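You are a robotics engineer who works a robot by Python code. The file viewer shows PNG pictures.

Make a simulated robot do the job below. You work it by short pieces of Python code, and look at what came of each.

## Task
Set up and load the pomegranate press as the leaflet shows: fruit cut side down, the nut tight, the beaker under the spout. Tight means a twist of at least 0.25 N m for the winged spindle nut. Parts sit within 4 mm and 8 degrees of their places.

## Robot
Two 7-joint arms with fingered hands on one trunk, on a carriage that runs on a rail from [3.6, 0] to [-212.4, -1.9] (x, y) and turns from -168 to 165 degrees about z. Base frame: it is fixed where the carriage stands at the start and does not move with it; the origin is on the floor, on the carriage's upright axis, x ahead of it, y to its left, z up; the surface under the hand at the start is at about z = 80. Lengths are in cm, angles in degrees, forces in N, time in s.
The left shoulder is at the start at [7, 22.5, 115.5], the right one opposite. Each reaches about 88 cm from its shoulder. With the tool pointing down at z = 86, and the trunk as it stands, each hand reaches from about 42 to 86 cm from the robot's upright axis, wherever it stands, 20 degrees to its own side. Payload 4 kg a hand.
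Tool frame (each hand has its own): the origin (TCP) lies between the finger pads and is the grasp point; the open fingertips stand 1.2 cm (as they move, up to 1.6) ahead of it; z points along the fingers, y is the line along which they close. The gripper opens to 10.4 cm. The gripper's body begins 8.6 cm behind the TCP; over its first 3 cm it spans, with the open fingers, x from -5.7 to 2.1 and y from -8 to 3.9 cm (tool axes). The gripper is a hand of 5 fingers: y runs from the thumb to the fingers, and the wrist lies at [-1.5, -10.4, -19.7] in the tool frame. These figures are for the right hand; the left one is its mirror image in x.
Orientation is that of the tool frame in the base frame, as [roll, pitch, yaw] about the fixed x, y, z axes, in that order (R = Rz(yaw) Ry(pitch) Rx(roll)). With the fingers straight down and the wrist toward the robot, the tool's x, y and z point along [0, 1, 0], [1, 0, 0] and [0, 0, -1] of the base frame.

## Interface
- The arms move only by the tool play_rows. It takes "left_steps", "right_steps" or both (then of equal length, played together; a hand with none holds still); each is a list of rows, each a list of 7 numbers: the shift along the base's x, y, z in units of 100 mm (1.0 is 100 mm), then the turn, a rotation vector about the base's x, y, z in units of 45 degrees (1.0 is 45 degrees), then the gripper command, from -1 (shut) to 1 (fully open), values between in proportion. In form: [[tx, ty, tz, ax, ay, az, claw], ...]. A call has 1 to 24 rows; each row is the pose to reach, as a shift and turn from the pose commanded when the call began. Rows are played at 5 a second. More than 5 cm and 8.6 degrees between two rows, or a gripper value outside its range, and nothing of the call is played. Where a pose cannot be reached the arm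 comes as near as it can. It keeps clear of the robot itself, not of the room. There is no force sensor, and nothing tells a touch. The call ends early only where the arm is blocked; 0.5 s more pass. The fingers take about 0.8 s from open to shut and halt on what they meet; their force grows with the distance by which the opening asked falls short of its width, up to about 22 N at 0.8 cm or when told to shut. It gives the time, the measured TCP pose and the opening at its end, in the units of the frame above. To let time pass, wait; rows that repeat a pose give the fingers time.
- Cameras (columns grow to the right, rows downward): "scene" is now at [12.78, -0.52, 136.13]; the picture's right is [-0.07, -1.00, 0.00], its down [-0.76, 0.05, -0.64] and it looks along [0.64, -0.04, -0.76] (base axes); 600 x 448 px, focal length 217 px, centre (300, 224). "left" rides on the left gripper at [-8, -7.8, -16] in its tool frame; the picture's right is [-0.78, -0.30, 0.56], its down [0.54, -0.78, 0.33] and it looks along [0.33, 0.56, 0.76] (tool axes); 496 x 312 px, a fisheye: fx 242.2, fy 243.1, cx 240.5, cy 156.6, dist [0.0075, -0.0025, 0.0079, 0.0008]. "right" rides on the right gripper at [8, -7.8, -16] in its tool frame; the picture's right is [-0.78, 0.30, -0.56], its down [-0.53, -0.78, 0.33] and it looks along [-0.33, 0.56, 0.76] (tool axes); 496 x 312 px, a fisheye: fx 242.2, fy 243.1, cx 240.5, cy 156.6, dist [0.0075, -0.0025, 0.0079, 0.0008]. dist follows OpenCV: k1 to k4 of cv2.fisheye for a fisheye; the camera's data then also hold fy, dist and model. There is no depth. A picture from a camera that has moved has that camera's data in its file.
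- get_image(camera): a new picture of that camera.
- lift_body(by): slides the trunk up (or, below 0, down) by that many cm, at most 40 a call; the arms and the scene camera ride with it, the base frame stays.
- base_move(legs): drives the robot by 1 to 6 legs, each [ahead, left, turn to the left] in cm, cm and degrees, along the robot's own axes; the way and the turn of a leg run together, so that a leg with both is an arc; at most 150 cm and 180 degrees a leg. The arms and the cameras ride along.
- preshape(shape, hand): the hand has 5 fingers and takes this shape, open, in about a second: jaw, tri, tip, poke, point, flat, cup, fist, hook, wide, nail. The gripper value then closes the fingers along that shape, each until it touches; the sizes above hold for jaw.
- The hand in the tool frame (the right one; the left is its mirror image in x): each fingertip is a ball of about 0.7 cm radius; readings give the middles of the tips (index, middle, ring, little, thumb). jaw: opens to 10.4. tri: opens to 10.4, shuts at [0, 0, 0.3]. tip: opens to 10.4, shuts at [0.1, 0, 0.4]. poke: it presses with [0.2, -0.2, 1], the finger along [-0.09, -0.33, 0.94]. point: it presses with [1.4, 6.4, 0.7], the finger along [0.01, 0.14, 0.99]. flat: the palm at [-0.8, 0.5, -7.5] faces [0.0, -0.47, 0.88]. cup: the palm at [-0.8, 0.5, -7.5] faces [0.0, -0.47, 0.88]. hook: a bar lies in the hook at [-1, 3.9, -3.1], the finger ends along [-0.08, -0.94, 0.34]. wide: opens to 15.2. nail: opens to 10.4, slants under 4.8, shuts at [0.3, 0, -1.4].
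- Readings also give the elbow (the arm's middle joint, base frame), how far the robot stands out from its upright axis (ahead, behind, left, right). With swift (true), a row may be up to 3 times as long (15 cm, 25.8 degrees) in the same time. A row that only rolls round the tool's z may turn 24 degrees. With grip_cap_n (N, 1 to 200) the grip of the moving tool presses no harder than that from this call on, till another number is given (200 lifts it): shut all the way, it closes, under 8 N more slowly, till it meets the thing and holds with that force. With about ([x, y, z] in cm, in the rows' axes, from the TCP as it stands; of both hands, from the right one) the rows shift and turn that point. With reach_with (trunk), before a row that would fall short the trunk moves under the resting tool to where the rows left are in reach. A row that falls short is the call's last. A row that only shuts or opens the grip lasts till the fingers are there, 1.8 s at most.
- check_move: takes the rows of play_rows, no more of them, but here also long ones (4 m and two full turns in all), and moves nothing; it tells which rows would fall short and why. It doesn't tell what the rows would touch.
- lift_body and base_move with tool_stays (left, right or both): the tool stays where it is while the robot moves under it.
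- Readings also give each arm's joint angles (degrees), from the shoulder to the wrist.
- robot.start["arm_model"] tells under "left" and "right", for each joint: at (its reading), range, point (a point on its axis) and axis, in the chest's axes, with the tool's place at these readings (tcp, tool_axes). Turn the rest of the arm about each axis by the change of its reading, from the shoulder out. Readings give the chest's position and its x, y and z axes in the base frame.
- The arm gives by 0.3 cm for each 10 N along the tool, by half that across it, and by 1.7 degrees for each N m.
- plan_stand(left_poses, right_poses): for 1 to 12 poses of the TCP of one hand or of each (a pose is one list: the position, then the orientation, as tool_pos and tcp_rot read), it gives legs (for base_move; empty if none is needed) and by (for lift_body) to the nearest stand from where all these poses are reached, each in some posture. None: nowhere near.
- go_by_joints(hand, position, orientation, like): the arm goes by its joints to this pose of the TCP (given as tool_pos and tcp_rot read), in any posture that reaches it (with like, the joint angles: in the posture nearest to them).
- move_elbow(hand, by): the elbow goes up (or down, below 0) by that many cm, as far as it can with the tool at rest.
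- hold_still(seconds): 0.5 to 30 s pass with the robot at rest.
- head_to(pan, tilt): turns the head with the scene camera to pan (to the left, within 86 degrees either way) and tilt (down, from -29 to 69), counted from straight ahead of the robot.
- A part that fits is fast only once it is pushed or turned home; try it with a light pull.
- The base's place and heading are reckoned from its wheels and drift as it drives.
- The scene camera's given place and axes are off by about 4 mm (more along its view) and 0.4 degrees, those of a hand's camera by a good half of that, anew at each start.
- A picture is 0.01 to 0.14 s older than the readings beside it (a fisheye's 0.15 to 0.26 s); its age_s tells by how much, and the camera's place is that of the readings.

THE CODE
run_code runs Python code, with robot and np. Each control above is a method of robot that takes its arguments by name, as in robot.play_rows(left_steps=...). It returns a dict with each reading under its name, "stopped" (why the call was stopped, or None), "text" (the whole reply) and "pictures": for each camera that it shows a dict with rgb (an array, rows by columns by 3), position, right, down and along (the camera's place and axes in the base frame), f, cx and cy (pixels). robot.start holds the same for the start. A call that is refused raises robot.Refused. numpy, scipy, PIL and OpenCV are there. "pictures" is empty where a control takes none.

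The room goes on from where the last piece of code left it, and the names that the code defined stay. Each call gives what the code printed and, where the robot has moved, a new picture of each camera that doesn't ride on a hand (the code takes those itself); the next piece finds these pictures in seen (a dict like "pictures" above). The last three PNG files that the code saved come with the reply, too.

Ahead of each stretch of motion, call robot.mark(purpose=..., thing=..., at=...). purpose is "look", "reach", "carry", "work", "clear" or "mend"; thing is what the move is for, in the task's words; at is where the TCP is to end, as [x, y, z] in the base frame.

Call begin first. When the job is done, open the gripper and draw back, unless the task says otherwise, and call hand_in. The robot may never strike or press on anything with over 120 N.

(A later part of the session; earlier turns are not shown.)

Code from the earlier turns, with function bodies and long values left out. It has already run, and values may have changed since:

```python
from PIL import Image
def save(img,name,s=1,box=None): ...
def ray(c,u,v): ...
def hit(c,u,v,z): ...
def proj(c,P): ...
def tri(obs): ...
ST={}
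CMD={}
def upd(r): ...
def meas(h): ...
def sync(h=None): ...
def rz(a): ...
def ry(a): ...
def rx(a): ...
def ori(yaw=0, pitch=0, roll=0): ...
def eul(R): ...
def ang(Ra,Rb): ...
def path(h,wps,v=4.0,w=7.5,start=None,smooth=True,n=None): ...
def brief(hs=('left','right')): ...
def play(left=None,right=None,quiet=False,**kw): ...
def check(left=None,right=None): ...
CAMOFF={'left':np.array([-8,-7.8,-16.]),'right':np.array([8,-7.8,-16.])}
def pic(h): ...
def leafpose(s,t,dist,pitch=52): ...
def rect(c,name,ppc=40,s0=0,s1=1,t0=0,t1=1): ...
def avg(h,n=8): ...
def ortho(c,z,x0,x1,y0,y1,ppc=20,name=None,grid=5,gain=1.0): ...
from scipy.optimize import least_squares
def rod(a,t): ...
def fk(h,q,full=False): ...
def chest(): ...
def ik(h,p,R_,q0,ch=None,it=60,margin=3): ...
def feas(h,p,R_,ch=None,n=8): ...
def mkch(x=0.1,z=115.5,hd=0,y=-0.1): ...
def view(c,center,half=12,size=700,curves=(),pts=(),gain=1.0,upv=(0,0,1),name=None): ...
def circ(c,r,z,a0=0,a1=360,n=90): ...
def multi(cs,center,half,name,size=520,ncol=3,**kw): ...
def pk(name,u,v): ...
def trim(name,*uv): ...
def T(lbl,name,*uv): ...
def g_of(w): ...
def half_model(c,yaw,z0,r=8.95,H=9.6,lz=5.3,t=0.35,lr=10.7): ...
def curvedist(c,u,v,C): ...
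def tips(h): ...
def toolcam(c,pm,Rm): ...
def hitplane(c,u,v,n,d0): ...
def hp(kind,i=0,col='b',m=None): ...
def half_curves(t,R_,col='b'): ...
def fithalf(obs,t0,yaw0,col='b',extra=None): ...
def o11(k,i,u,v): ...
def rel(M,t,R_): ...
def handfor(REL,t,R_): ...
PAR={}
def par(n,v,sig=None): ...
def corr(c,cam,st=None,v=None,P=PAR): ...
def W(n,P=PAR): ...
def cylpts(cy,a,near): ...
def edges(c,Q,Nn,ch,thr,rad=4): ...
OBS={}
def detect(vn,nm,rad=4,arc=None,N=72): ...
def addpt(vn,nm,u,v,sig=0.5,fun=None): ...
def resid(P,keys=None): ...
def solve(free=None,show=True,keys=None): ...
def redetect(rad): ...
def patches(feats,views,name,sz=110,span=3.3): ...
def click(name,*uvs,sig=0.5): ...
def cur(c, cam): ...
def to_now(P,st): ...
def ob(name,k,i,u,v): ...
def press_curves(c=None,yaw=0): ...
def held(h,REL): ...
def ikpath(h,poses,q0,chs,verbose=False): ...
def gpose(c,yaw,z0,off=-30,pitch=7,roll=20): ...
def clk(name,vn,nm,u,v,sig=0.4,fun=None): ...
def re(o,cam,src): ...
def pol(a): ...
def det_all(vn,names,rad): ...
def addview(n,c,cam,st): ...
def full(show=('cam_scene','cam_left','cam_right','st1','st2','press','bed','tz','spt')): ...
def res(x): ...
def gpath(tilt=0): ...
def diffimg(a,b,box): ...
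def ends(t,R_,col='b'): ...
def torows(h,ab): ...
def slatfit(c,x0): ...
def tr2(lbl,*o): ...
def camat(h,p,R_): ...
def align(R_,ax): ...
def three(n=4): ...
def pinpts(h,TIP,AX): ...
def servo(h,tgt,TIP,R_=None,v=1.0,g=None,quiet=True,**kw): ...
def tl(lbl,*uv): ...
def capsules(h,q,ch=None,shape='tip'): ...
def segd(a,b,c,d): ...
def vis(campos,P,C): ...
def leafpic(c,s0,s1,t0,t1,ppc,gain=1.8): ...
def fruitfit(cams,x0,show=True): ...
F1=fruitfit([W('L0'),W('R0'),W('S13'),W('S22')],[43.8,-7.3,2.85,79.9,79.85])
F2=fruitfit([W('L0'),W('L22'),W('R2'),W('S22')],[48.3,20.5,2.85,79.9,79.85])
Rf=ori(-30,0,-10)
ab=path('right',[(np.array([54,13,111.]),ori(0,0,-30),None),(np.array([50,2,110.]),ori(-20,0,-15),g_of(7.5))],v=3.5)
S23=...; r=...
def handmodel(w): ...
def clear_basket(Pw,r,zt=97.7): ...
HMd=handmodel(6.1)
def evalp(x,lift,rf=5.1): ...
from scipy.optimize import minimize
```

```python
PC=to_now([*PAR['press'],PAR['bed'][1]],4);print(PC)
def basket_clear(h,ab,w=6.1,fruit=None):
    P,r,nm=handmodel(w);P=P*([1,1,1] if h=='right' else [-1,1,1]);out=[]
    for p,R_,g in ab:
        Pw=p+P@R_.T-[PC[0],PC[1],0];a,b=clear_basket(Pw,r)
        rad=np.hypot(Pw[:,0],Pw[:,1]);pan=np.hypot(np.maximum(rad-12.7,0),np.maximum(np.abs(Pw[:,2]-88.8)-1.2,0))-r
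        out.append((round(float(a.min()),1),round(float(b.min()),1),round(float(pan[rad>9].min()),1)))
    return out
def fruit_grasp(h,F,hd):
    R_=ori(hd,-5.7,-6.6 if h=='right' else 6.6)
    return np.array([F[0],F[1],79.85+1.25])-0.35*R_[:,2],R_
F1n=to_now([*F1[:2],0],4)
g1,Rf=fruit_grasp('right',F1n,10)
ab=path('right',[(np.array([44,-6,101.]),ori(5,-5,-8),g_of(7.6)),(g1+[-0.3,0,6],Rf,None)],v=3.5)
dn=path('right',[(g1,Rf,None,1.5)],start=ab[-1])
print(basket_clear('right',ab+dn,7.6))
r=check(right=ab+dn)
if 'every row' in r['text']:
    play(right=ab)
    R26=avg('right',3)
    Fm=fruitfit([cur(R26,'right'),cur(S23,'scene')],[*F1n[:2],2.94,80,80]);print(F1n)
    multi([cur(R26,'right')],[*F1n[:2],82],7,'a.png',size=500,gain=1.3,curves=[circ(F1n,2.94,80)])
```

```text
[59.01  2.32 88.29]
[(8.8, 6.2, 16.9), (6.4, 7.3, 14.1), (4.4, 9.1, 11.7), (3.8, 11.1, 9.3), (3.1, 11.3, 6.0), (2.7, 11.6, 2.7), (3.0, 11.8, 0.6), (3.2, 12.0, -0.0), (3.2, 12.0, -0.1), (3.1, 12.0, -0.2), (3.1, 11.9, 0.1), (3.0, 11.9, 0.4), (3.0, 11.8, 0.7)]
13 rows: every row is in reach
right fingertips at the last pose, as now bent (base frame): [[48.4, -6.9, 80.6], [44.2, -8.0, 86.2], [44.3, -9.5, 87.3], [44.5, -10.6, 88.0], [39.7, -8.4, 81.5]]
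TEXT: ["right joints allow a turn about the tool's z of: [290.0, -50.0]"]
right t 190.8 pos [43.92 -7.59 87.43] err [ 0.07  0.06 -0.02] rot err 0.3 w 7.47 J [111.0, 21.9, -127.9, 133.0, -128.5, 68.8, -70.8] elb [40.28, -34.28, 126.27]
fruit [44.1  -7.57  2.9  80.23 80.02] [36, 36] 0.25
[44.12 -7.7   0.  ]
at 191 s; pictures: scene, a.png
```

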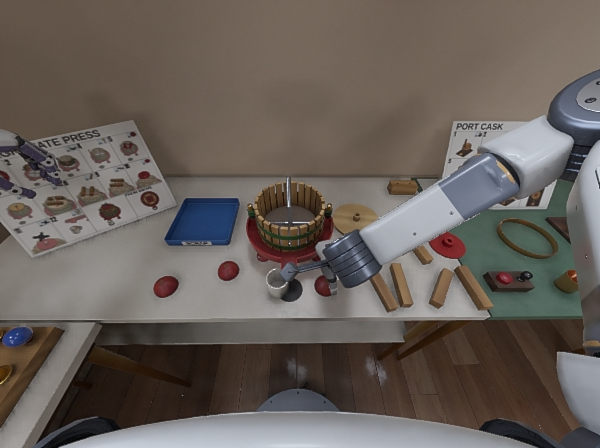

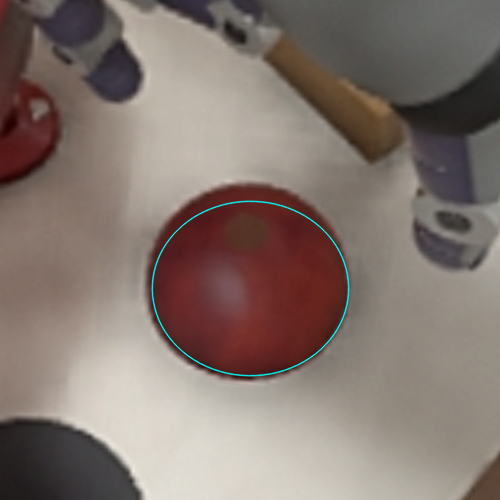

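```python
F1n=np.array([44.11,-7.62])
best=None
for hd_ in(-25,-15,-5):
    g1,Rf=fruit_grasp('right',F1n,hd_)
    dn=path('right',[(g1+[-0.3,0,4.5],Rf,g_of(7.2),1.5),(g1,Rf,None,1.3)])
    cl=basket_clear('right',dn,7.2);print(hd_,np.min(cl,0),[c[2] for c in cl])
g1,Rf=fruit_grasp('right',F1n,-18)
dn=path('right',[(g1+[-0.3,0,4.5],Rf,g_of(7.2),1.5),(g1,Rf,None,1.3)])
print(np.min(basket_clear('right',dn,7.2),0),'cam',g1+Rf@CAMOFF['right'])
play(right=dn);print(tips('right')[[0,4]])
play(right=[(g1,Rf,-1)]*3,grip_cap_n=8);print(tips('right')[[0,4]],ST['right_fingertips'])
R27=avg('right',2);Ma=meas('right')
robot.mark(purpose='carry',thing='pomegranate half',at=[62.6,5.9,90.5])
play(right=path('right',[(g1+[0,0,1.5],Rf,None,0.75),(g1+[-1,0,4],Rf,None,1.5)]));print(ST['right_fingertips'])
R28=avg('right',2);Mb=meas('right')
multi([toolcam(cur(R27,'right'),*Ma),toolcam(cur(R28,'right'),*Mb)],[0,0,0],5,'a.png',size=450,gain=1.3,upv=(0,0,-1))
```

```text
-25 [ 3.5 12.4  0.2] [0.2, 0.5, 0.9, 1.3, 1.7, 1.7, 1.5, 1.3, 1.1]
-15 [ 3.5 12.4  0.2] [0.2, 0.6, 1.0, 1.1, 1.1, 1.1, 0.9]
-5 [ 3.5 12.4  0.2] [0.2, 0.5, 0.5, 0.6, 0.7, 0.7]
[ 3.5 12.4  0.2] cam [41.21  3.65 97.12]
TEXT: ["right joints allow a turn about the tool's z of: [260.0, -80.0]"]
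right t 192.9 pos [44.05 -7.45 81.52] err [-0.11  0.14  0.07] rot err 0.7 w 7.08 J [99.8, 14.0, -128.0, 123.4, -124.1, 80.7, -46.5] elb [43.07, -29.55, 120.81]
[[48.03 -8.83 80.76]
 [39.87 -6.12 81.63]]
TEXT: ["right joints allow a turn about the tool's z of: [260.0, -80.0]"]
right t 195.2 pos [44.18 -7.44 81.61] err [0.02 0.15 0.16] rot err 0.7 w 5.2 J [99.8, 14.0, -128.0, 123.4, -124.1, 80.6, -46.6] elb [43.07, -29.55, 120.81]
[[47.35 -8.6  80.91]
 [41.01 -6.5  81.58]] [[-0.1, 3.42, 0.41], [-0.95, -0.41, -5.55], [-2.52, -0.55, -6.25], [-3.53, -0.75, -6.8], [-0.02, -3.29, 0.33]]
TEXT: ["right joints allow a turn about the tool's z of: [260.0, -80.0]"]
right t 196.5 pos [43.16 -7.6  85.44] err [ 0.   -0.01 -0.01] rot err 0.3 w 2.66 J [104.5, 15.7, -124.4, 127.8, -118.9, 82.7, -47.6] elb [42.48, -30.43, 123.32]
[[-0.05, 1.97, 0.41], [-0.92, -0.38, -4.91], [-2.47, -0.68, -5.54], [-3.59, -0.83, -6.23], [0.05, -1.95, 0.34]]
at 196 s; pictures: scene, a.png
```

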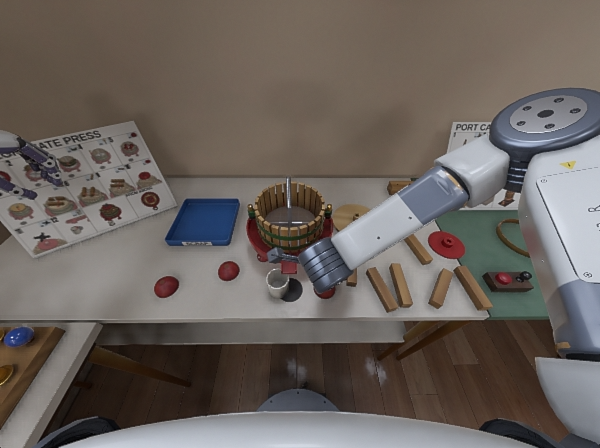

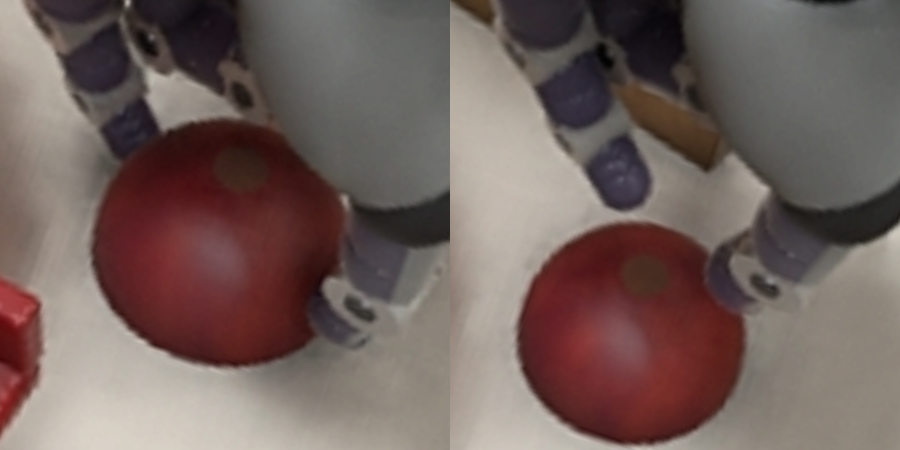

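```python
Fm=fruitfit([cur(R28,'right'),cur(avg('scene',3),'scene')][:1],[*F1n[:2],2.94,80.05,79.95])
def fruit_grasp(h,F,hd,z=80.6):
    R_=ori(hd,-0.5,-6.6 if h=='right' else 6.6)
    return np.array([F[0],F[1],z])-0.37*R_[:,2],R_
g1,Rf=fruit_grasp('right',Fm,-18)
robot.mark(purpose='mend',thing='pomegranate half',at=list(g1))
p0=CMD['right'][0]
dn=[(p0+[0.3,0,0],Rf,g_of(7.4))]*2+path('right',[(g1+[0,0,3.3],Rf,g_of(7.4),1.0),(g1,Rf,None,1.0)],start=(p0,Rf,g_of(7.4)))
print(np.min(basket_clear('right',dn,7.4),0))
play(right=dn,grip_cap_n=200);print(tips('right')[[0,4]])
play(right=[(g1,Rf,-1)]*2,grip_cap_n=10);print(tips('right')[[0,4]],ST['right_fingertips'])
R27=avg('right',2);Ma=meas('right')
play(right=path('right',[(g1+[0,0,1.5],Rf,None,0.5)]));print(ST['right_fingertips'])
R28=avg('right',2);Mb=meas('right')
multi([toolcam(cur(R27,'right'),*Ma),toolcam(cur(R28,'right'),*Mb)],[0,0,0],5,'a.png',size=450,gain=1.3,upv=(0,0,-1))
```

```text
fruit [43.54 -7.54  3.05 79.98 79.95] [34] 0.15
[ 4.9 13.8  1.7]
TEXT: ["right joints allow a turn about the tool's z of: [260.0, -80.0]"]
right t 199.3 pos [43.36 -7.33 81.09] err [-0.19  0.17  0.12] rot err 0.4 w 7.35 J [94.8, 12.9, -126.5, 124.8, -130.1, 89.5, -42.9] elb [43.8, -29.13, 118.05]
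[[47.51 -8.7  80.7 ]
 [39.07 -6.04 80.76]]
TEXT: ["right joints allow a turn about the tool's z of: [260.0, -80.0]"]
right t 200.2 pos [43.5  -7.39 81.14] err [-0.05  0.11  0.17] rot err 0.4 w 6.18 J [94.9, 12.9, -126.5, 124.8, -130.1, 89.5, -43.0] elb [43.38, -29.07, 118.34]
[[47.11 -8.65 80.75]
 [39.75 -6.2  80.88]] [[-0.06, 3.82, 0.39], [-0.82, -0.45, -4.62], [-2.47, -0.68, -5.54], [-3.62, -0.74, -6.21], [0.02, -3.93, 0.27]]
TEXT: ["right joints allow a turn about the tool's z of: [260.0, -80.0]"]
right t 201.3 pos [43.46 -7.45 82.39] err [-0.09  0.05 -0.08] rot err 0.3 w 5.22 J [96.5, 13.6, -125.3, 126.2, -128.2, 89.8, -43.7] elb [43.3, -29.04, 119.08]
[[-0.02, 3.41, 0.38], [-0.86, -0.35, -5.12], [-2.43, -0.71, -5.99], [-3.53, -0.8, -6.66], [-0.03, -3.41, 0.31]]
at 201 s; pictures: scene, a.png
```

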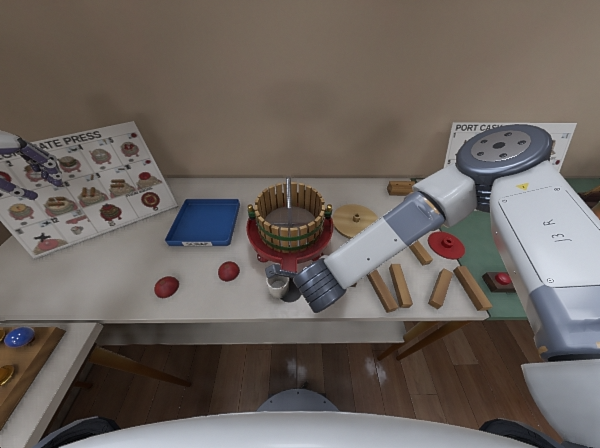

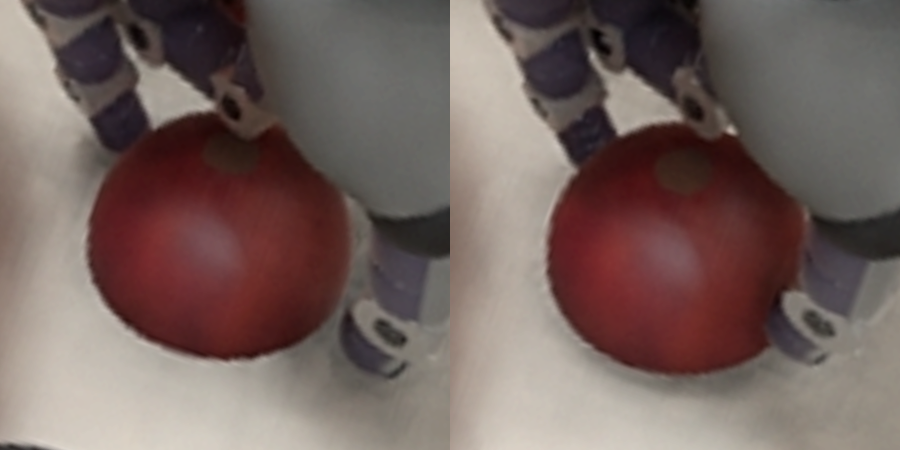

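```python
def fruit_in_tool(h,c=None,x0=None):
    M=meas(h);c=cur(c or avg(h,2),h)
    return c,M
play(right=path('right',[(g1+[-0.3,0,3.5],Rf,None,0.5)]));print(ST['right_fingertips'])
R29=avg('right',2);Mc=meas('right')
multi([toolcam(cur(R28,'right'),*Mb),toolcam(cur(R29,'right'),*Mc)],[0,0,0],5,'a.png',size=450,gain=1.3,upv=(0,0,-1))
```

```text
TEXT: ["right joints allow a turn about the tool's z of: [260.0, -80.0]"]
right t 202.7 pos [43.16 -7.47 84.22] err [-0.09  0.03 -0.25] rot err 0.3 w 5.24 J [98.7, 14.3, -123.4, 128.0, -125.7, 90.7, -44.3] elb [43.1, -29.46, 120.7]
[[-0.02, 3.41, 0.38], [-0.92, -0.16, -5.88], [-2.54, -0.44, -6.65], [-3.66, -0.58, -7.04], [-0.03, -3.41, 0.31]]
at 203 s; pictures: scene, a.png
```

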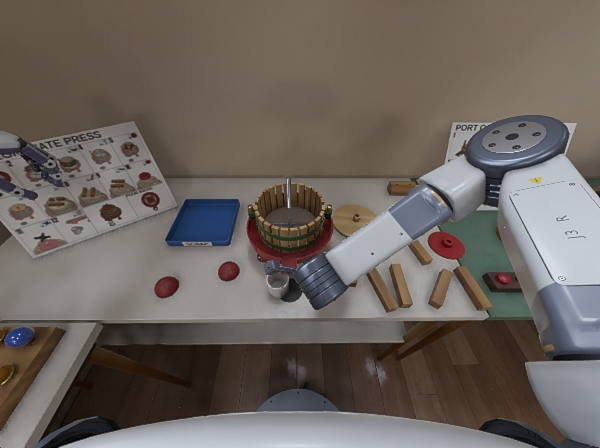

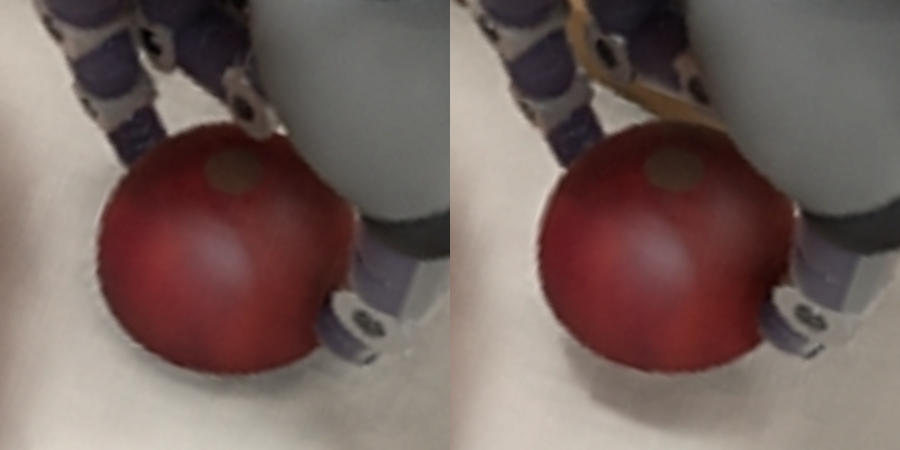

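```python
def fruit_held(h,c,M,Rf_=2.98):
    c=cur(c,h);x=np.r_[M[0][:2],M[0][2]-1.5]
    def sil(x,a):
        C=np.array(x);d=C-c['position'];D=np.linalg.norm(d);d=d/D
        e1=np.cross(d,[0,0,1.]);e1/=np.linalg.norm(e1);e2=np.cross(e1,d);r=Rf_
        P=C-d*r*r/D+r*np.sqrt(1-r*r/D/D)*(np.cos(a)[:,None]*e1+np.sin(a)[:,None]*e2)
        hh=np.cross([0,0,1.],e1);B=C-[0,0,.08]+r*(np.cos(a)[:,None]*e1+np.sin(a)[:,None]*hh)
        return np.where((np.sin(a)>0)[:,None],P,B)
    a=np.radians(np.arange(2.5,360,5.))
    for rad in(9,3):
        Q=proj(c,sil(x,a));Nn=Q-Q.mean(0);Nn/=np.linalg.norm(Nn,axis=1)[:,None]
        q,ok=edges(c,Q,Nn,[1,-1,0],5,rad)
        f=lambda x:np.r_[((proj(c,sil(x,a[ok]))-q[ok])*Nn[ok]).sum(1),4*(M[1].T@(x-M[0]))[1]]
        s=least_squares(f,x,loss='cauchy',f_scale=0.4);x=s.x
    loc=M[1].T@(x-M[0]);print('fruit in tool',loc,ok.sum(),round(float(np.median(np.abs(s.fun))),2));return loc
FL=fruit_held('right',R29,Mc)
def quad_pose(h,az,FL,dz,dhd=0,pitch=-5.0,roll=6.8,rf=5.1):
    R_=ori(az+(-90+dhd if h=='right' else 90-dhd),pitch,-roll if h=='right' else roll)
    C=np.r_[PC[:2],89.05+dz]+rf*pol(az)
    return C-R_@FL,R_
pq,Rq=quad_pose('right',45,FL,0.3)
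up=np.array([0,0,1.])
ab=path('right',[(np.array([42.5,-7,96.]),Rf,None,3),(np.array([45,-1,102.5]),ori(-25,-2,-7),None,3),(np.array([53,11,103.]),ori(-38,-4,-7),None,3),(pq+12.5*up+[-1.5,2,0],Rq,None,2.5),(pq+11*up,Rq,None,1.5)],w=5)
dn=path('right',[(pq,Rq,None,1.2)],start=ab[-1])
print(basket_clear('right',ab,5.5),basket_clear('right',dn,5.5))
print('fruit-spindle',[round(float(np.hypot(*((p+R_@FL)[:2]-PC[:2]))),1) for p,R_,g in ab])
r=check(right=ab+dn)
if 'every row' in r['text']:
    play(right=ab);print(ST['right_fingertips'])
    R30=avg('right',3);Md=meas('right');FL=fruit_held('right',R30,Md)
    multi([cur(R30,'right'),cur(avg('scene',3),'scene')],[61,5,98],11,'a.png',size=600,gain=1.3,curves=[circ(PC,8.6,97.6),circ(PC,0.55,106.2)])
```

```text
fruit in tool [ 0.28 -0.06  0.86] 55 0.36
[(5.4, 14.3, 2.2), (5.5, 14.3, 3.2), (5.6, 14.4, 4.1), (5.8, 14.5, 6.1), (5.0, 12.9, 7.2), (4.0, 11.3, 8.8), (4.0, 9.8, 10.8), (3.7, 7.8, 11.3), (3.7, 5.9, 11.9), (4.1, 4.5, 11.9), (4.3, 4.2, 12.0), (4.2, 5.1, 12.1), (4.5, 4.4, 12.1), (4.5, 2.5, 12.0), (4.3, 1.2, 12.5), (4.3, 0.7, 23.8), (3.8, 0.3, 26.2), (3.1, 0.4, 25.4)] [(2.4, 0.4, 24.3), (1.9, 0.4, 23.2), (1.7, 0.4, 22.1), (1.3, 0.4, 21.0), (0.9, 0.1, 19.9), (0.6, 0.1, 18.9), (0.6, 0.1, 17.8), (0.6, 0.1, 16.7), (0.5, 0.1, 15.6), (0.4, 0.1, 14.5)]
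fruit-spindle [18.6, 18.7, 18.8, 18.9, 17.4, 16.0, 14.7, 12.9, 11.3, 10.2, 9.9, 10.4, 9.4, 7.7, 6.5, 6.0, 5.4, 5.1]
28 rows: every row is in reach
right fingertips at the last pose, as now bent (base frame): [[64.9, 3.3, 89.5], [62.6, 5.4, 96.1], [61.4, 4.5, 97.1], [60.6, 3.7, 97.6], [60.1, 8.1, 90.2]]
TEXT: ["right joints allow a turn about the tool's z of: [30.0, -90.0]"]
right t 206.6 pos [ 62.65   5.59 101.17] err [ 0.06 -0.12 -0.06] rot err 0.2 w 5.22 J [103.8, -7.7, -100.9, 61.5, -99.9, 102.8, -73.0] elb [42.55, -15.96, 123.49]
[[0.18, 3.38, 0.38], [-0.92, -0.16, -5.88], [-2.47, -0.39, -6.5], [-3.66, -0.58, -7.04], [0.01, -3.29, 0.29]]
fruit in tool [ 0.25 -0.11  1.1 ] 43 0.35
at 207 s; pictures: scene, a.png
```

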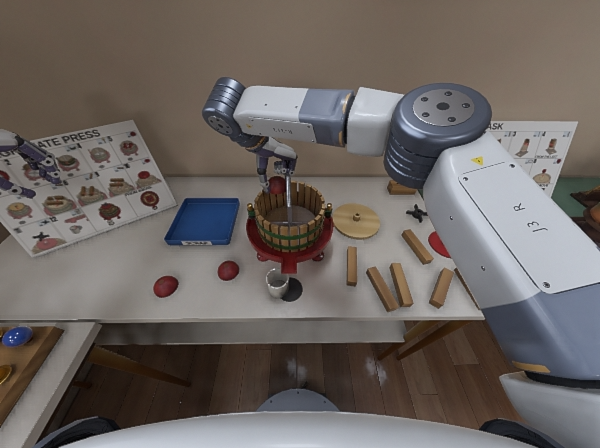

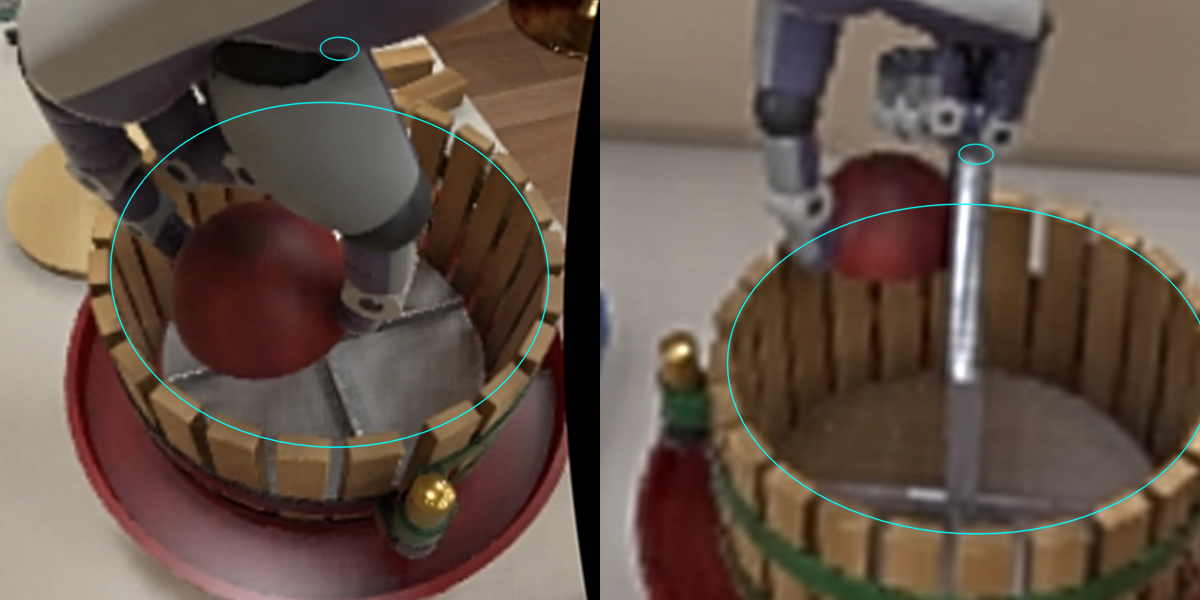

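```python
FL=np.array([0.22,-0.08,1.15])
pq,Rq=quad_pose('right',45,FL,0.3,roll=7.6)
dn=path('right',[(pq+9*up,Rq,None,1.3),(pq+3*up,Rq,None,1.3)])
print(np.min(basket_clear('right',dn+[(pq,Rq,0)],5.5),0))
play(right=dn)
e=meas('right')[0]-CMD['right'][0]
if np.abs(e).max()<0.4:
    play(right=path('right',[(pq,Rq,None,0.8)]))
print(ST['right_fingertips'])
multi([cur(avg('right',3),'right'),cur(avg('scene',3),'scene')],[61,5,95],11,'a.png',size=600,gain=1.4)
```

```text
[ 0.2  0.3 14.7]
TEXT: ["right joints allow a turn about the tool's z of: [30.0, -90.0]"]
right t 208.3 pos [62.79  5.72 93.54] err [ 0.09 -0.03  0.03] rot err 0.2 w 5.18 J [92.2, -7.9, -98.0, 60.9, -111.4, 102.3, -71.5] elb [43.45, -16.25, 117.11]
TEXT: ["right joints allow a turn about the tool's z of: [20.0, -90.0]"]
right t 209.6 pos [62.58  5.87 90.76] err [-0.12  0.12  0.25] rot err 0.8 w 5.12 J [89.2, -8.3, -98.7, 60.5, -114.1, 100.7, -70.4] elb [43.53, -15.8, 115.25]
[[0.03, 3.3, 0.44], [-0.92, -0.16, -5.88], [-2.47, -0.39, -6.5], [-3.66, -0.58, -7.04], [-0.05, -3.4, 0.39]]
at 210 s; pictures: scene, a.png
```

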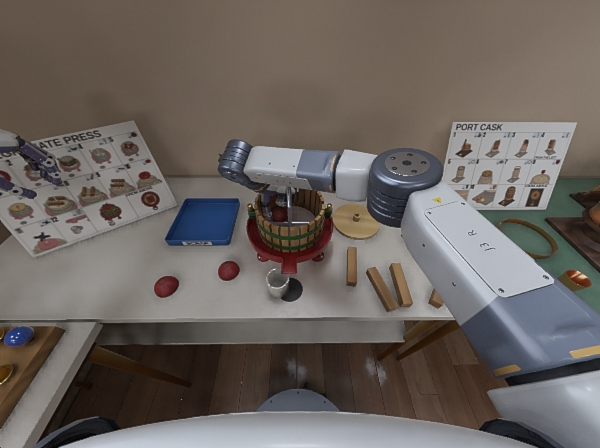

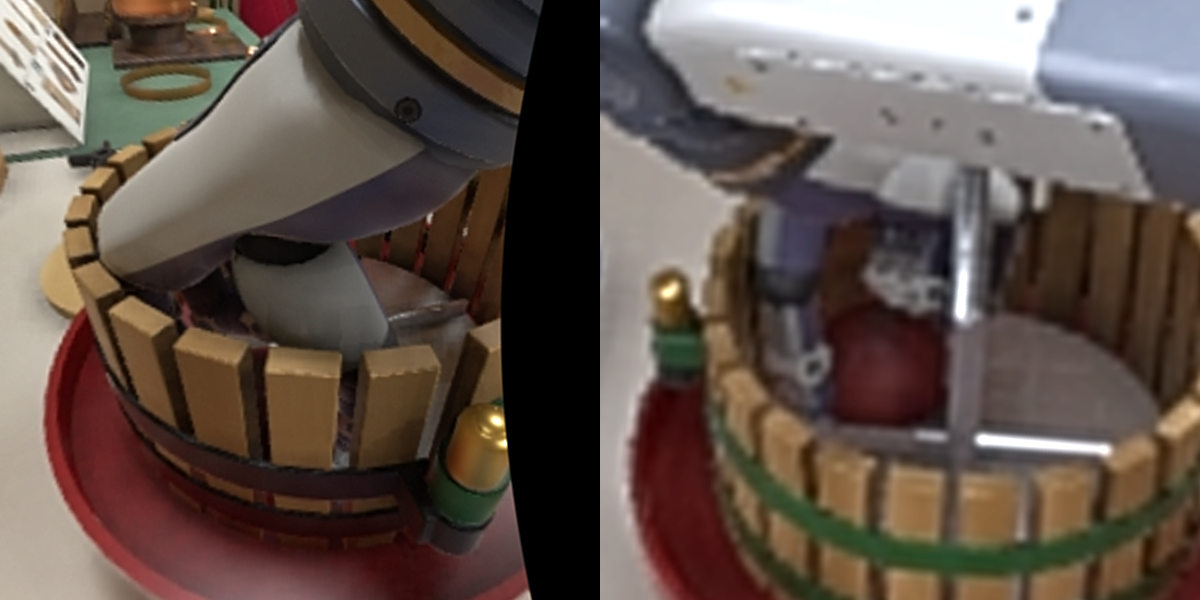

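```python
robot.mark(purpose='clear',thing='pomegranate half',at=[62,6,102])
play(right=[(pq,Rq,g_of(6.2))]*2,grip_cap_n=4);print(ST['right_fingertips'])
play(right=path('right',[(pq+1.5*up,Rq,None,0.75),(pq+11.5*up,Rq,None,2.0)]),grip_cap_n=200)
robot.mark(purpose='reach',thing='second pomegranate half',at=[48.7,20.3,81])
ab=path('right',[(np.array([61,8.5,107.]),ori(-35,-3,-5),None,2.5)])
play(right=ab)
R31=avg('right',4);S24=avg('scene',4)
Fp=fruitfit([cur(R31,'right'),cur(S24,'scene')],[PC[0]+3.6,PC[1]+3.6,2.96,89.05,88.95]);print(Fp[:2]-PC[:2])
multi([cur(R31,'right'),cur(S24,'scene')],[61,5,92],11,'a.png',size=600,gain=1.4,curves=[circ(Fp,2.96,89),circ(PC,8.27,89)])
```

```text
TEXT: ["right joints allow a turn about the tool's z of: [20.0, -90.0]"]
right t 212.1 pos [62.67  6.07 90.79] err [-0.03  0.32  0.28] rot err 0.7 w 5.97 J [89.3, -8.4, -98.6, 60.2, -114.0, 100.7, -70.4] elb [43.53, -15.8, 115.25]
[[0.02, 3.58, 0.43], [-0.92, -0.16, -5.88], [-2.47, -0.39, -6.5], [-3.66, -0.58, -7.04], [-0.02, -3.77, 0.26]]
TEXT: ["right joints allow a turn about the tool's z of: [20.0, -90.0]"]
right t 214.0 pos [ 62.77   5.86 102.07] err [0.07 0.11 0.06] rot err 0.1 w 6.47 J [99.6, -8.1, -93.2, 59.6, -108.0, 108.1, -75.7] elb [42.97, -15.86, 121.45]
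TEXT: ["right joints allow a turn about the tool's z of: [20.0, -90.0]"]
right t 215.1 pos [ 60.89   8.48 106.86] err [-0.11 -0.02 -0.14] rot err 0.1 w 6.45 J [105.7, -8.1, -92.1, 65.3, -106.1, 106.2, -79.0] elb [42.12, -16.05, 124.94]
fruit [62.34  6.17  2.96 89.58 90.01] [20, 26] 0.27
[3.33 3.85]
at 215 s; pictures: scene, a.png
```

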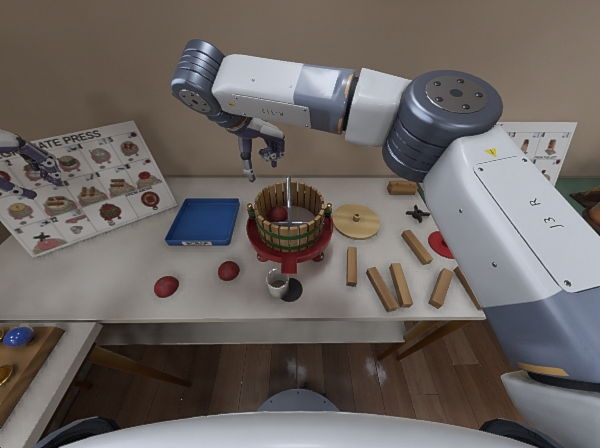

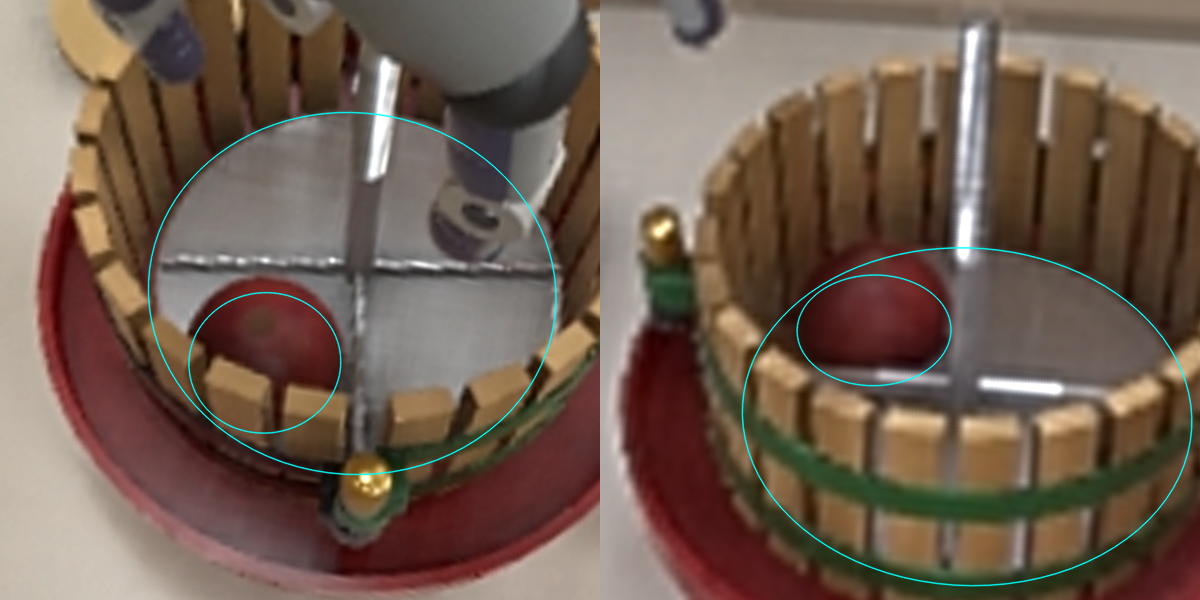

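```python
def close_wait(h,cap=10,maxn=3):
    p,R_=CMD[h];w=99
    for i in range(maxn):
        play(**{h:[(p,R_,-1)]*(6 if i==0 else 3)},grip_cap_n=cap,quiet=True)
        w2=ST[h+'_gripper_width'];print('t',ST['time'],'w',w2)
        if abs(w-w2)<0.15: break
        w=w2
F2n=to_now([*F2[:2],0],4)
g2,Rf=fruit_grasp('right',F2n,35)
ab=path('right',[(np.array([54,18,104.]),ori(5,-1,-6),g_of(7.0)),(g2+[0,0,12],Rf,None),(g2+[0,0,6],Rf,None,2.5)],v=3.5)
dn=path('right',[(g2,Rf,None,1.3)],start=ab[-1])
print(np.min(basket_clear('right',ab+dn,7.0),0))
r=check(right=ab+dn)
if 'every row' in r['text']:
    play(right=ab)
    R32=avg('right',3)
    Fm=fruitfit([cur(R32,'right'),cur(S24,'scene')],[*F2n[:2],2.96,80.05,79.95]);print(F2n)
```

```text
[6.4 4.8 3.4]
17 rows: every row is in reach
right fingertips at the last pose, as now bent (base frame): [[51.7, 22.5, 80.5], [48.5, 19.8, 85.7], [49.1, 18.4, 86.7], [49.6, 17.6, 87.5], [45.4, 18.1, 80.7]]
TEXT: ["right joints allow a turn about the tool's z of: [40.0, -40.0]"]
right t 217.9 pos [48.54 20.42 86.98] err [-0.1   0.13  0.01] rot err 0.4 w 7.24 J [79.3, -6.6, -96.0, 92.5, -137.5, 76.7, -111.7] elb [43.26, -17.11, 109.25]
fruit [48.5  20.24  2.88 80.26 79.98] [36, 36] 0.2
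[48.66 20.25  0.  ]
at 218 s; pictures: scene
```

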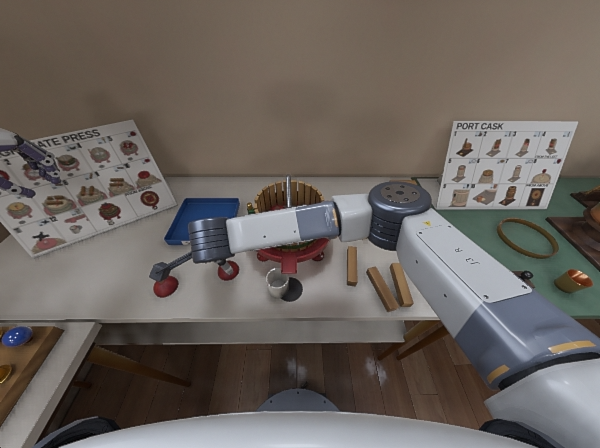

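```python
import inspect
brief()
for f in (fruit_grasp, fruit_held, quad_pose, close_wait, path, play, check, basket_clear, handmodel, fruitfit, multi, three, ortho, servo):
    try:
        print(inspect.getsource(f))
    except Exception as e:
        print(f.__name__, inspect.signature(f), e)
print(g2, Fm, Rf)
```

```text
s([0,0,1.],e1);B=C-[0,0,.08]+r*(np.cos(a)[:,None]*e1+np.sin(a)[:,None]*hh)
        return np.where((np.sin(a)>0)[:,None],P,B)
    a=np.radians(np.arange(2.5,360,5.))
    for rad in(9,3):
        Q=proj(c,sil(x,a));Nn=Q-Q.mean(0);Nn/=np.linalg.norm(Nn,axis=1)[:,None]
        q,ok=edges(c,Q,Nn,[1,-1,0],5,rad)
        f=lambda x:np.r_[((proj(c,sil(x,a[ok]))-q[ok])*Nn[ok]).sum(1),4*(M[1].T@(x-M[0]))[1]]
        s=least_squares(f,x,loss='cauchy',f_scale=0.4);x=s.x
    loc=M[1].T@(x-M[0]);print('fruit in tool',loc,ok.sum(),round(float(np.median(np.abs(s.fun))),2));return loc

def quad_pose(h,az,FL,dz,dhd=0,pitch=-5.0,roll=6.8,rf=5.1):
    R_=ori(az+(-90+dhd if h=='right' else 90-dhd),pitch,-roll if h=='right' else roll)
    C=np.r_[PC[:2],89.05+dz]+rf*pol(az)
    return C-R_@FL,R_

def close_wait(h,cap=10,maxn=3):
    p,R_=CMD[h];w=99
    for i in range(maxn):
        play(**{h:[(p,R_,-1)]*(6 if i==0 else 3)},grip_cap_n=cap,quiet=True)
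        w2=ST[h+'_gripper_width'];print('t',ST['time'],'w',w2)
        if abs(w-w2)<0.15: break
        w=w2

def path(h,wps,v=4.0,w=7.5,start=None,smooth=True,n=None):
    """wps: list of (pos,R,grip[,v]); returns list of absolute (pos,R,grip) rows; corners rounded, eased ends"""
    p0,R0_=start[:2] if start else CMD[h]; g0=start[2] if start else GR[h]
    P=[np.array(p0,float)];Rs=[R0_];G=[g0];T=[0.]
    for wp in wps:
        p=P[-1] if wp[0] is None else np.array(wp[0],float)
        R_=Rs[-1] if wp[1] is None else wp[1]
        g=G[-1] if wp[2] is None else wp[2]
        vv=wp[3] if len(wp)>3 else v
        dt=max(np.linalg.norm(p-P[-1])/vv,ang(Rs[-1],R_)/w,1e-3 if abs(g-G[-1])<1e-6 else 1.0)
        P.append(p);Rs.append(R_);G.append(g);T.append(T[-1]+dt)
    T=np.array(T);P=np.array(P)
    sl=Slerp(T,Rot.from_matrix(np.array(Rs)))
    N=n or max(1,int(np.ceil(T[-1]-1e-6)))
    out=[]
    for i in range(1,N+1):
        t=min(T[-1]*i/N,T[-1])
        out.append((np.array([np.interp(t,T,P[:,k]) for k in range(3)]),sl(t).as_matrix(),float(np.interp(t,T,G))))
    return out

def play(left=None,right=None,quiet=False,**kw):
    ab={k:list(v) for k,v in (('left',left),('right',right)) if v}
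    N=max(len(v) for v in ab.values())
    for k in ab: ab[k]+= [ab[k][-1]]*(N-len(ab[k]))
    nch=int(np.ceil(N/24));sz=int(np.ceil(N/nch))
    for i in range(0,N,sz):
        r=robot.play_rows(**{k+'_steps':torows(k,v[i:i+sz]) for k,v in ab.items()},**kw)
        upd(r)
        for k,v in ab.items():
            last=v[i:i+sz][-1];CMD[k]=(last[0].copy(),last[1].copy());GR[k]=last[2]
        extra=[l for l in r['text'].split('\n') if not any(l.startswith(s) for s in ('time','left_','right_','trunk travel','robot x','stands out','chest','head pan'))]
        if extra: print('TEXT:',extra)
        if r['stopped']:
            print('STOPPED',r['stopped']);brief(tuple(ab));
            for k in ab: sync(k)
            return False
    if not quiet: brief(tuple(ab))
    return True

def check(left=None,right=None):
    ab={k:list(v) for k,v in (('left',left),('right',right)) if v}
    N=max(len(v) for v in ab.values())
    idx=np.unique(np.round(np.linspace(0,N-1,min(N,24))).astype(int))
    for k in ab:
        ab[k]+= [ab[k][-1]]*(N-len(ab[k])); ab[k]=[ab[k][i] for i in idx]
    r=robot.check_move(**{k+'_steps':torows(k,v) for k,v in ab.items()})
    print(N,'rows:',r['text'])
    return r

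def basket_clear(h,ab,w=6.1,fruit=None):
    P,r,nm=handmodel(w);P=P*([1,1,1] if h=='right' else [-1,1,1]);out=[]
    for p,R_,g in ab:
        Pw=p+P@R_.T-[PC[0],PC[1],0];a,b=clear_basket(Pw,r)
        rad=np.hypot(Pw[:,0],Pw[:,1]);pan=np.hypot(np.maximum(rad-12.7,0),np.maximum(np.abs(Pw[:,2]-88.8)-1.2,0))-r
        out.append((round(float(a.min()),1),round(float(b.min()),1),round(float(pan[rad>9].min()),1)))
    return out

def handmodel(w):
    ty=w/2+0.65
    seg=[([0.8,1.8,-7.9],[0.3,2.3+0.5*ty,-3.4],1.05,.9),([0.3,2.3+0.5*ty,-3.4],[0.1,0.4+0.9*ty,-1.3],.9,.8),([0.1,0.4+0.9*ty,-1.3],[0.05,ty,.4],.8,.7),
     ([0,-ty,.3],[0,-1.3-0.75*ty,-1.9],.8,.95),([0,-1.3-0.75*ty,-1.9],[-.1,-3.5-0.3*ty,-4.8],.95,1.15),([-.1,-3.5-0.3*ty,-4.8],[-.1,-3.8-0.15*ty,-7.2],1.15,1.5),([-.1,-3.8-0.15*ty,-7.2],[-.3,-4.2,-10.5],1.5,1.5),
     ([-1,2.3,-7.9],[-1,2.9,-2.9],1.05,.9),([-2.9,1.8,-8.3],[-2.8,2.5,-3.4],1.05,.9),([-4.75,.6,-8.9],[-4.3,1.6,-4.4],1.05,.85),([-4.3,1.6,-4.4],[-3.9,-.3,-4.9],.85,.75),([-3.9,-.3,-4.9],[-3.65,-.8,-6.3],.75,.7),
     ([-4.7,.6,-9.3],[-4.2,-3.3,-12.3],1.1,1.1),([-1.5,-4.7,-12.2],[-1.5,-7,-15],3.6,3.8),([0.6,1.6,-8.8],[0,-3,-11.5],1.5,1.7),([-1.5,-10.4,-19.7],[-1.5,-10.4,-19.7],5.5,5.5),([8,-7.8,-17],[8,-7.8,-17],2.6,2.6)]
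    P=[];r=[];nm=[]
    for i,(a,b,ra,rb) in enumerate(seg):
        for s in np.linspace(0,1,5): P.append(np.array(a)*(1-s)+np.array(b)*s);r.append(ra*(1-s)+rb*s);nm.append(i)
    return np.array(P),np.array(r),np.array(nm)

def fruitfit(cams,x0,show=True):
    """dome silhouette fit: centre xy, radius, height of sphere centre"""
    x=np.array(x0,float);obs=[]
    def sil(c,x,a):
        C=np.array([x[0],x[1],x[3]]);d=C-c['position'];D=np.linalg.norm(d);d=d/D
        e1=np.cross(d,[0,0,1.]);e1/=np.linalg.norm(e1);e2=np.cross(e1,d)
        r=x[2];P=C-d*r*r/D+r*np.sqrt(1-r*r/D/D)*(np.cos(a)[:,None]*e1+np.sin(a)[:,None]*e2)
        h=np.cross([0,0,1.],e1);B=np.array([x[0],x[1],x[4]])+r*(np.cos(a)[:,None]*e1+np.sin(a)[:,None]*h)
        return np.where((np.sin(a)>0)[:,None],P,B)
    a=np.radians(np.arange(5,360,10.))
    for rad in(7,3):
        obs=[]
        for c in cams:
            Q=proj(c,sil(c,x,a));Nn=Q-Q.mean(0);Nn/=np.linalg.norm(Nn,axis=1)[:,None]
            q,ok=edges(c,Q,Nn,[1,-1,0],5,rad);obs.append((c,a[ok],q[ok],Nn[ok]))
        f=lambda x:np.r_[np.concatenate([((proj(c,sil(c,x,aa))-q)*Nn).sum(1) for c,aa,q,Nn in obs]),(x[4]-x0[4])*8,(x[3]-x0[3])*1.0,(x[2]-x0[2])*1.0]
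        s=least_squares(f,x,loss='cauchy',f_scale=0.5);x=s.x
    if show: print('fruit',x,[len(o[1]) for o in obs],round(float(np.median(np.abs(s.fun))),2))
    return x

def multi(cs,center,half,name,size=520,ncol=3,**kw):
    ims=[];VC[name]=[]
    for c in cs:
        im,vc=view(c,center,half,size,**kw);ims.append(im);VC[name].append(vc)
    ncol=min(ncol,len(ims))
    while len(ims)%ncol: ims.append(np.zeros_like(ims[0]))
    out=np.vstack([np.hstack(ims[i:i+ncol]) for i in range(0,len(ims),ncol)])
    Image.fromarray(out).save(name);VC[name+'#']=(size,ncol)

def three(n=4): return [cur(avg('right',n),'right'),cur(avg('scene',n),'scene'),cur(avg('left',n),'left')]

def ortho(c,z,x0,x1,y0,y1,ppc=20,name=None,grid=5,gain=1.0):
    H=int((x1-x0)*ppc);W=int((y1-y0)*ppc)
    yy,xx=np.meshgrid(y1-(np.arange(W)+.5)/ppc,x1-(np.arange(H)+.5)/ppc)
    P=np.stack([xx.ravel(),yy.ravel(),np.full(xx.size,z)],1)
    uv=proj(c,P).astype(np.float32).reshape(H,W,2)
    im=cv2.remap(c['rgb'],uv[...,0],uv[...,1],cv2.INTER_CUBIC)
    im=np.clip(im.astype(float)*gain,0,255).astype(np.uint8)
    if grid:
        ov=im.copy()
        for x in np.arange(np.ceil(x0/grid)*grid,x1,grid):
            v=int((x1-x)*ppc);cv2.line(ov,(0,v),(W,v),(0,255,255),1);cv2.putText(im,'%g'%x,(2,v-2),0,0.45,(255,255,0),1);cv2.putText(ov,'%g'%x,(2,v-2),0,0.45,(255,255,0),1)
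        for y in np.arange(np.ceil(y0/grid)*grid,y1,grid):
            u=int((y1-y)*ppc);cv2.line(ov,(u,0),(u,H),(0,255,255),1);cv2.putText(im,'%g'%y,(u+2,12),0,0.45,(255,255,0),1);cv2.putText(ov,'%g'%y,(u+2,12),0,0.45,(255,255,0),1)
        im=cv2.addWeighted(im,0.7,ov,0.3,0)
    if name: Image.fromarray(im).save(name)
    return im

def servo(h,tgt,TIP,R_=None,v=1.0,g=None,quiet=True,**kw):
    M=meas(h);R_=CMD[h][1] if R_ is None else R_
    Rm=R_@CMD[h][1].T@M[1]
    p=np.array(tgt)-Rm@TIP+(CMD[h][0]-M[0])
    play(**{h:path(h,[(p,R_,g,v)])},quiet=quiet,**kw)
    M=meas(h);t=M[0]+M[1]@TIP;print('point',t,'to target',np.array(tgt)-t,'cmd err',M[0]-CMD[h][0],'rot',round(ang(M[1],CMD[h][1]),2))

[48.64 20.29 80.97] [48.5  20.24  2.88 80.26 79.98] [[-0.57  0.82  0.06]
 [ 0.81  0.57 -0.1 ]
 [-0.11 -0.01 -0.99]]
at 218 s; pictures: none, as the robot has not moved
```

```python
brief()
cs=three()
multi(cs,[48.5,20.3,82],10,'a.png',size=520)
Image.fromarray(cs[1]['rgb']).resize((1200,896),Image.LANCZOS).save('b.png')
```

```text
left t 217.9 pos [ 50.12  49.74 110.28] err [-0.08  0.14  0.14] rot err 0.0 w 2.72 J [63.4, 95.2, -43.3, 97.2, 110.0, -70.3, -21.5] elb [9.72, 56.61, 117.89]
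right t 217.9 pos [48.54 20.42 86.98] err [-0.1   0.13  0.01] rot err 0.4 w 7.24 J [79.3, -6.6, -96.0, 92.5, -137.5, 76.7, -111.7] elb [43.26, -17.11, 109.25]
at 218 s; pictures: a.png, b.png
```

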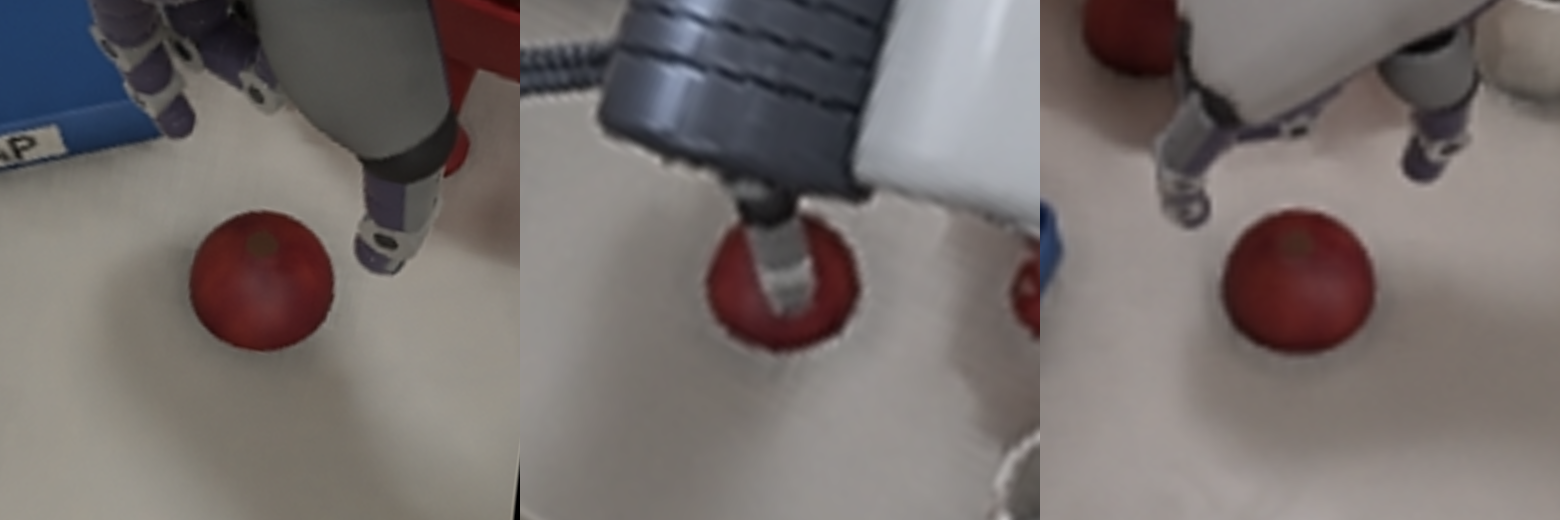

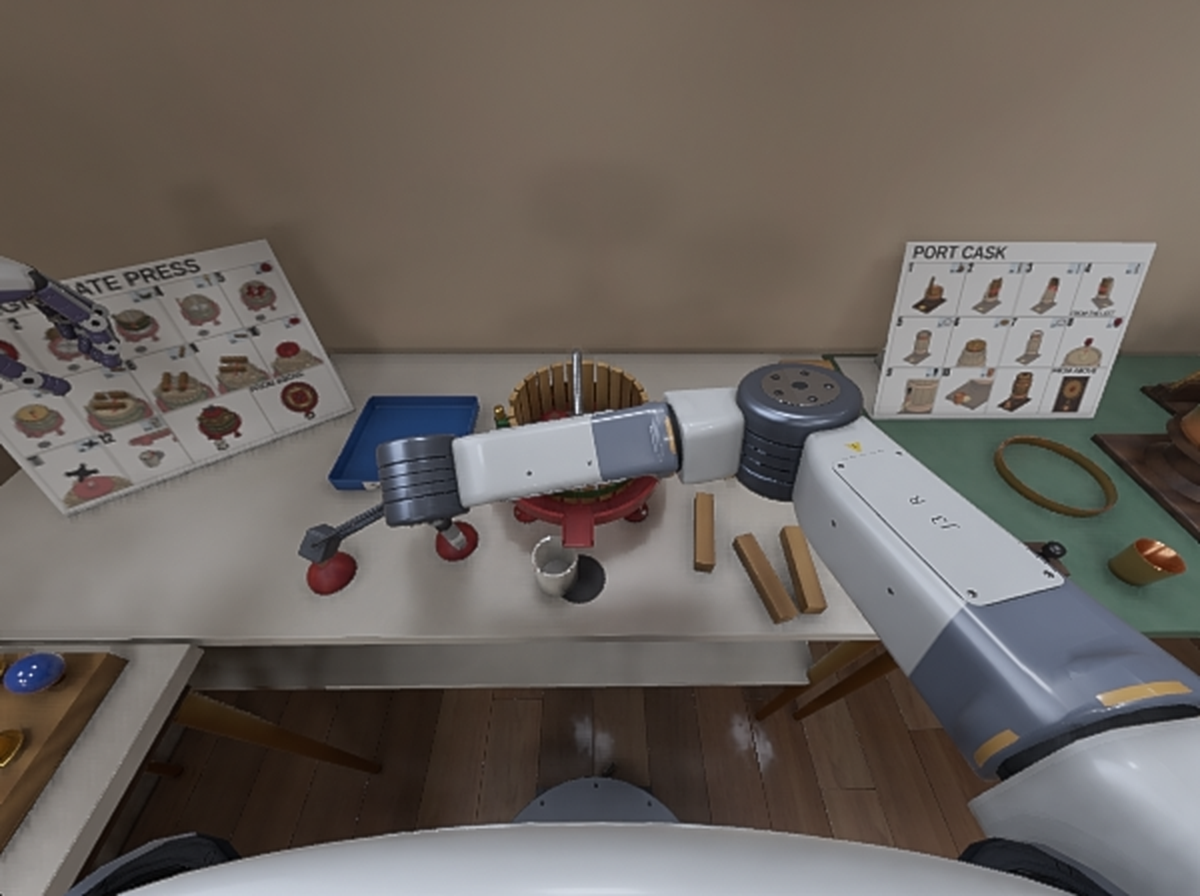

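```python
pg,Rg=fruit_grasp('right',(48.58,20.2),35)
print(pg, pg+Rg@[-1.5,-10.4,-19.7])
print(tips('right'))
```

```text
[48.56 20.24 80.97] [ 39.74  15.   100.8 ]
[[52.02 22.78 86.65]
 [48.43 19.9  91.75]
 [49.04 18.55 92.77]
 [49.54 17.66 93.54]
 [45.11 18.02 86.68]]
at 218 s; pictures: none, as the robot has not moved
```

```python
pg,Rg=fruit_grasp('right',(48.62,20.14),35)
robot.mark(purpose='reach',thing='second pomegranate half',at=[float(v) for v in pg])
ab=path('right',[(pg+[0,0,1.5],Rg,None,2.5),(pg,Rg,None,0.75)])
play(right=ab)
print(tips('right'))
close_wait('right',10)
brief(('right',));print(tips('right'))
c=avg('right',3);M=meas('right')
FL2=fruit_held('right',c,M)
multi(three(2),M[0],8,'a.png')
```

```text
TEXT: ["right joints allow a turn about the tool's z of: [40.0, -40.0]"]
right t 219.2 pos [48.57 20.22 81.13] err [-0.03  0.04  0.16] rot err 0.5 w 7.19 J [67.7, -6.2, -95.2, 88.6, -148.1, 75.4, -115.5] elb [41.3, -16.93, 103.58]
[[52.05 22.5  80.7 ]
 [48.45 19.69 85.9 ]
 [49.07 18.35 86.92]
 [49.56 17.45 87.69]
 [45.14 17.82 80.83]]
TEXT: ["right joints allow a turn about the tool's z of: [40.0, -40.0]"]
t 220.9 w 5.28
TEXT: ["right joints allow a turn about the tool's z of: [40.0, -40.0]"]
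t 221.7 w 5.25
right t 221.7 pos [48.62 20.34 81.23] err [0.02 0.16 0.26] rot err 0.7 w 5.25 J [67.7, -6.2, -95.2, 88.6, -148.4, 75.4, -115.3] elb [41.31, -16.92, 103.38]
[[51.25 22.13 80.81]
 [48.54 19.93 87.09]
 [49.07 18.68 87.95]
 [49.73 17.68 88.56]
 [45.68 18.29 80.9 ]]
fruit in tool [ 0.08 -0.44  0.91] 64 0.29
at 222 s; pictures: scene, a.png
```

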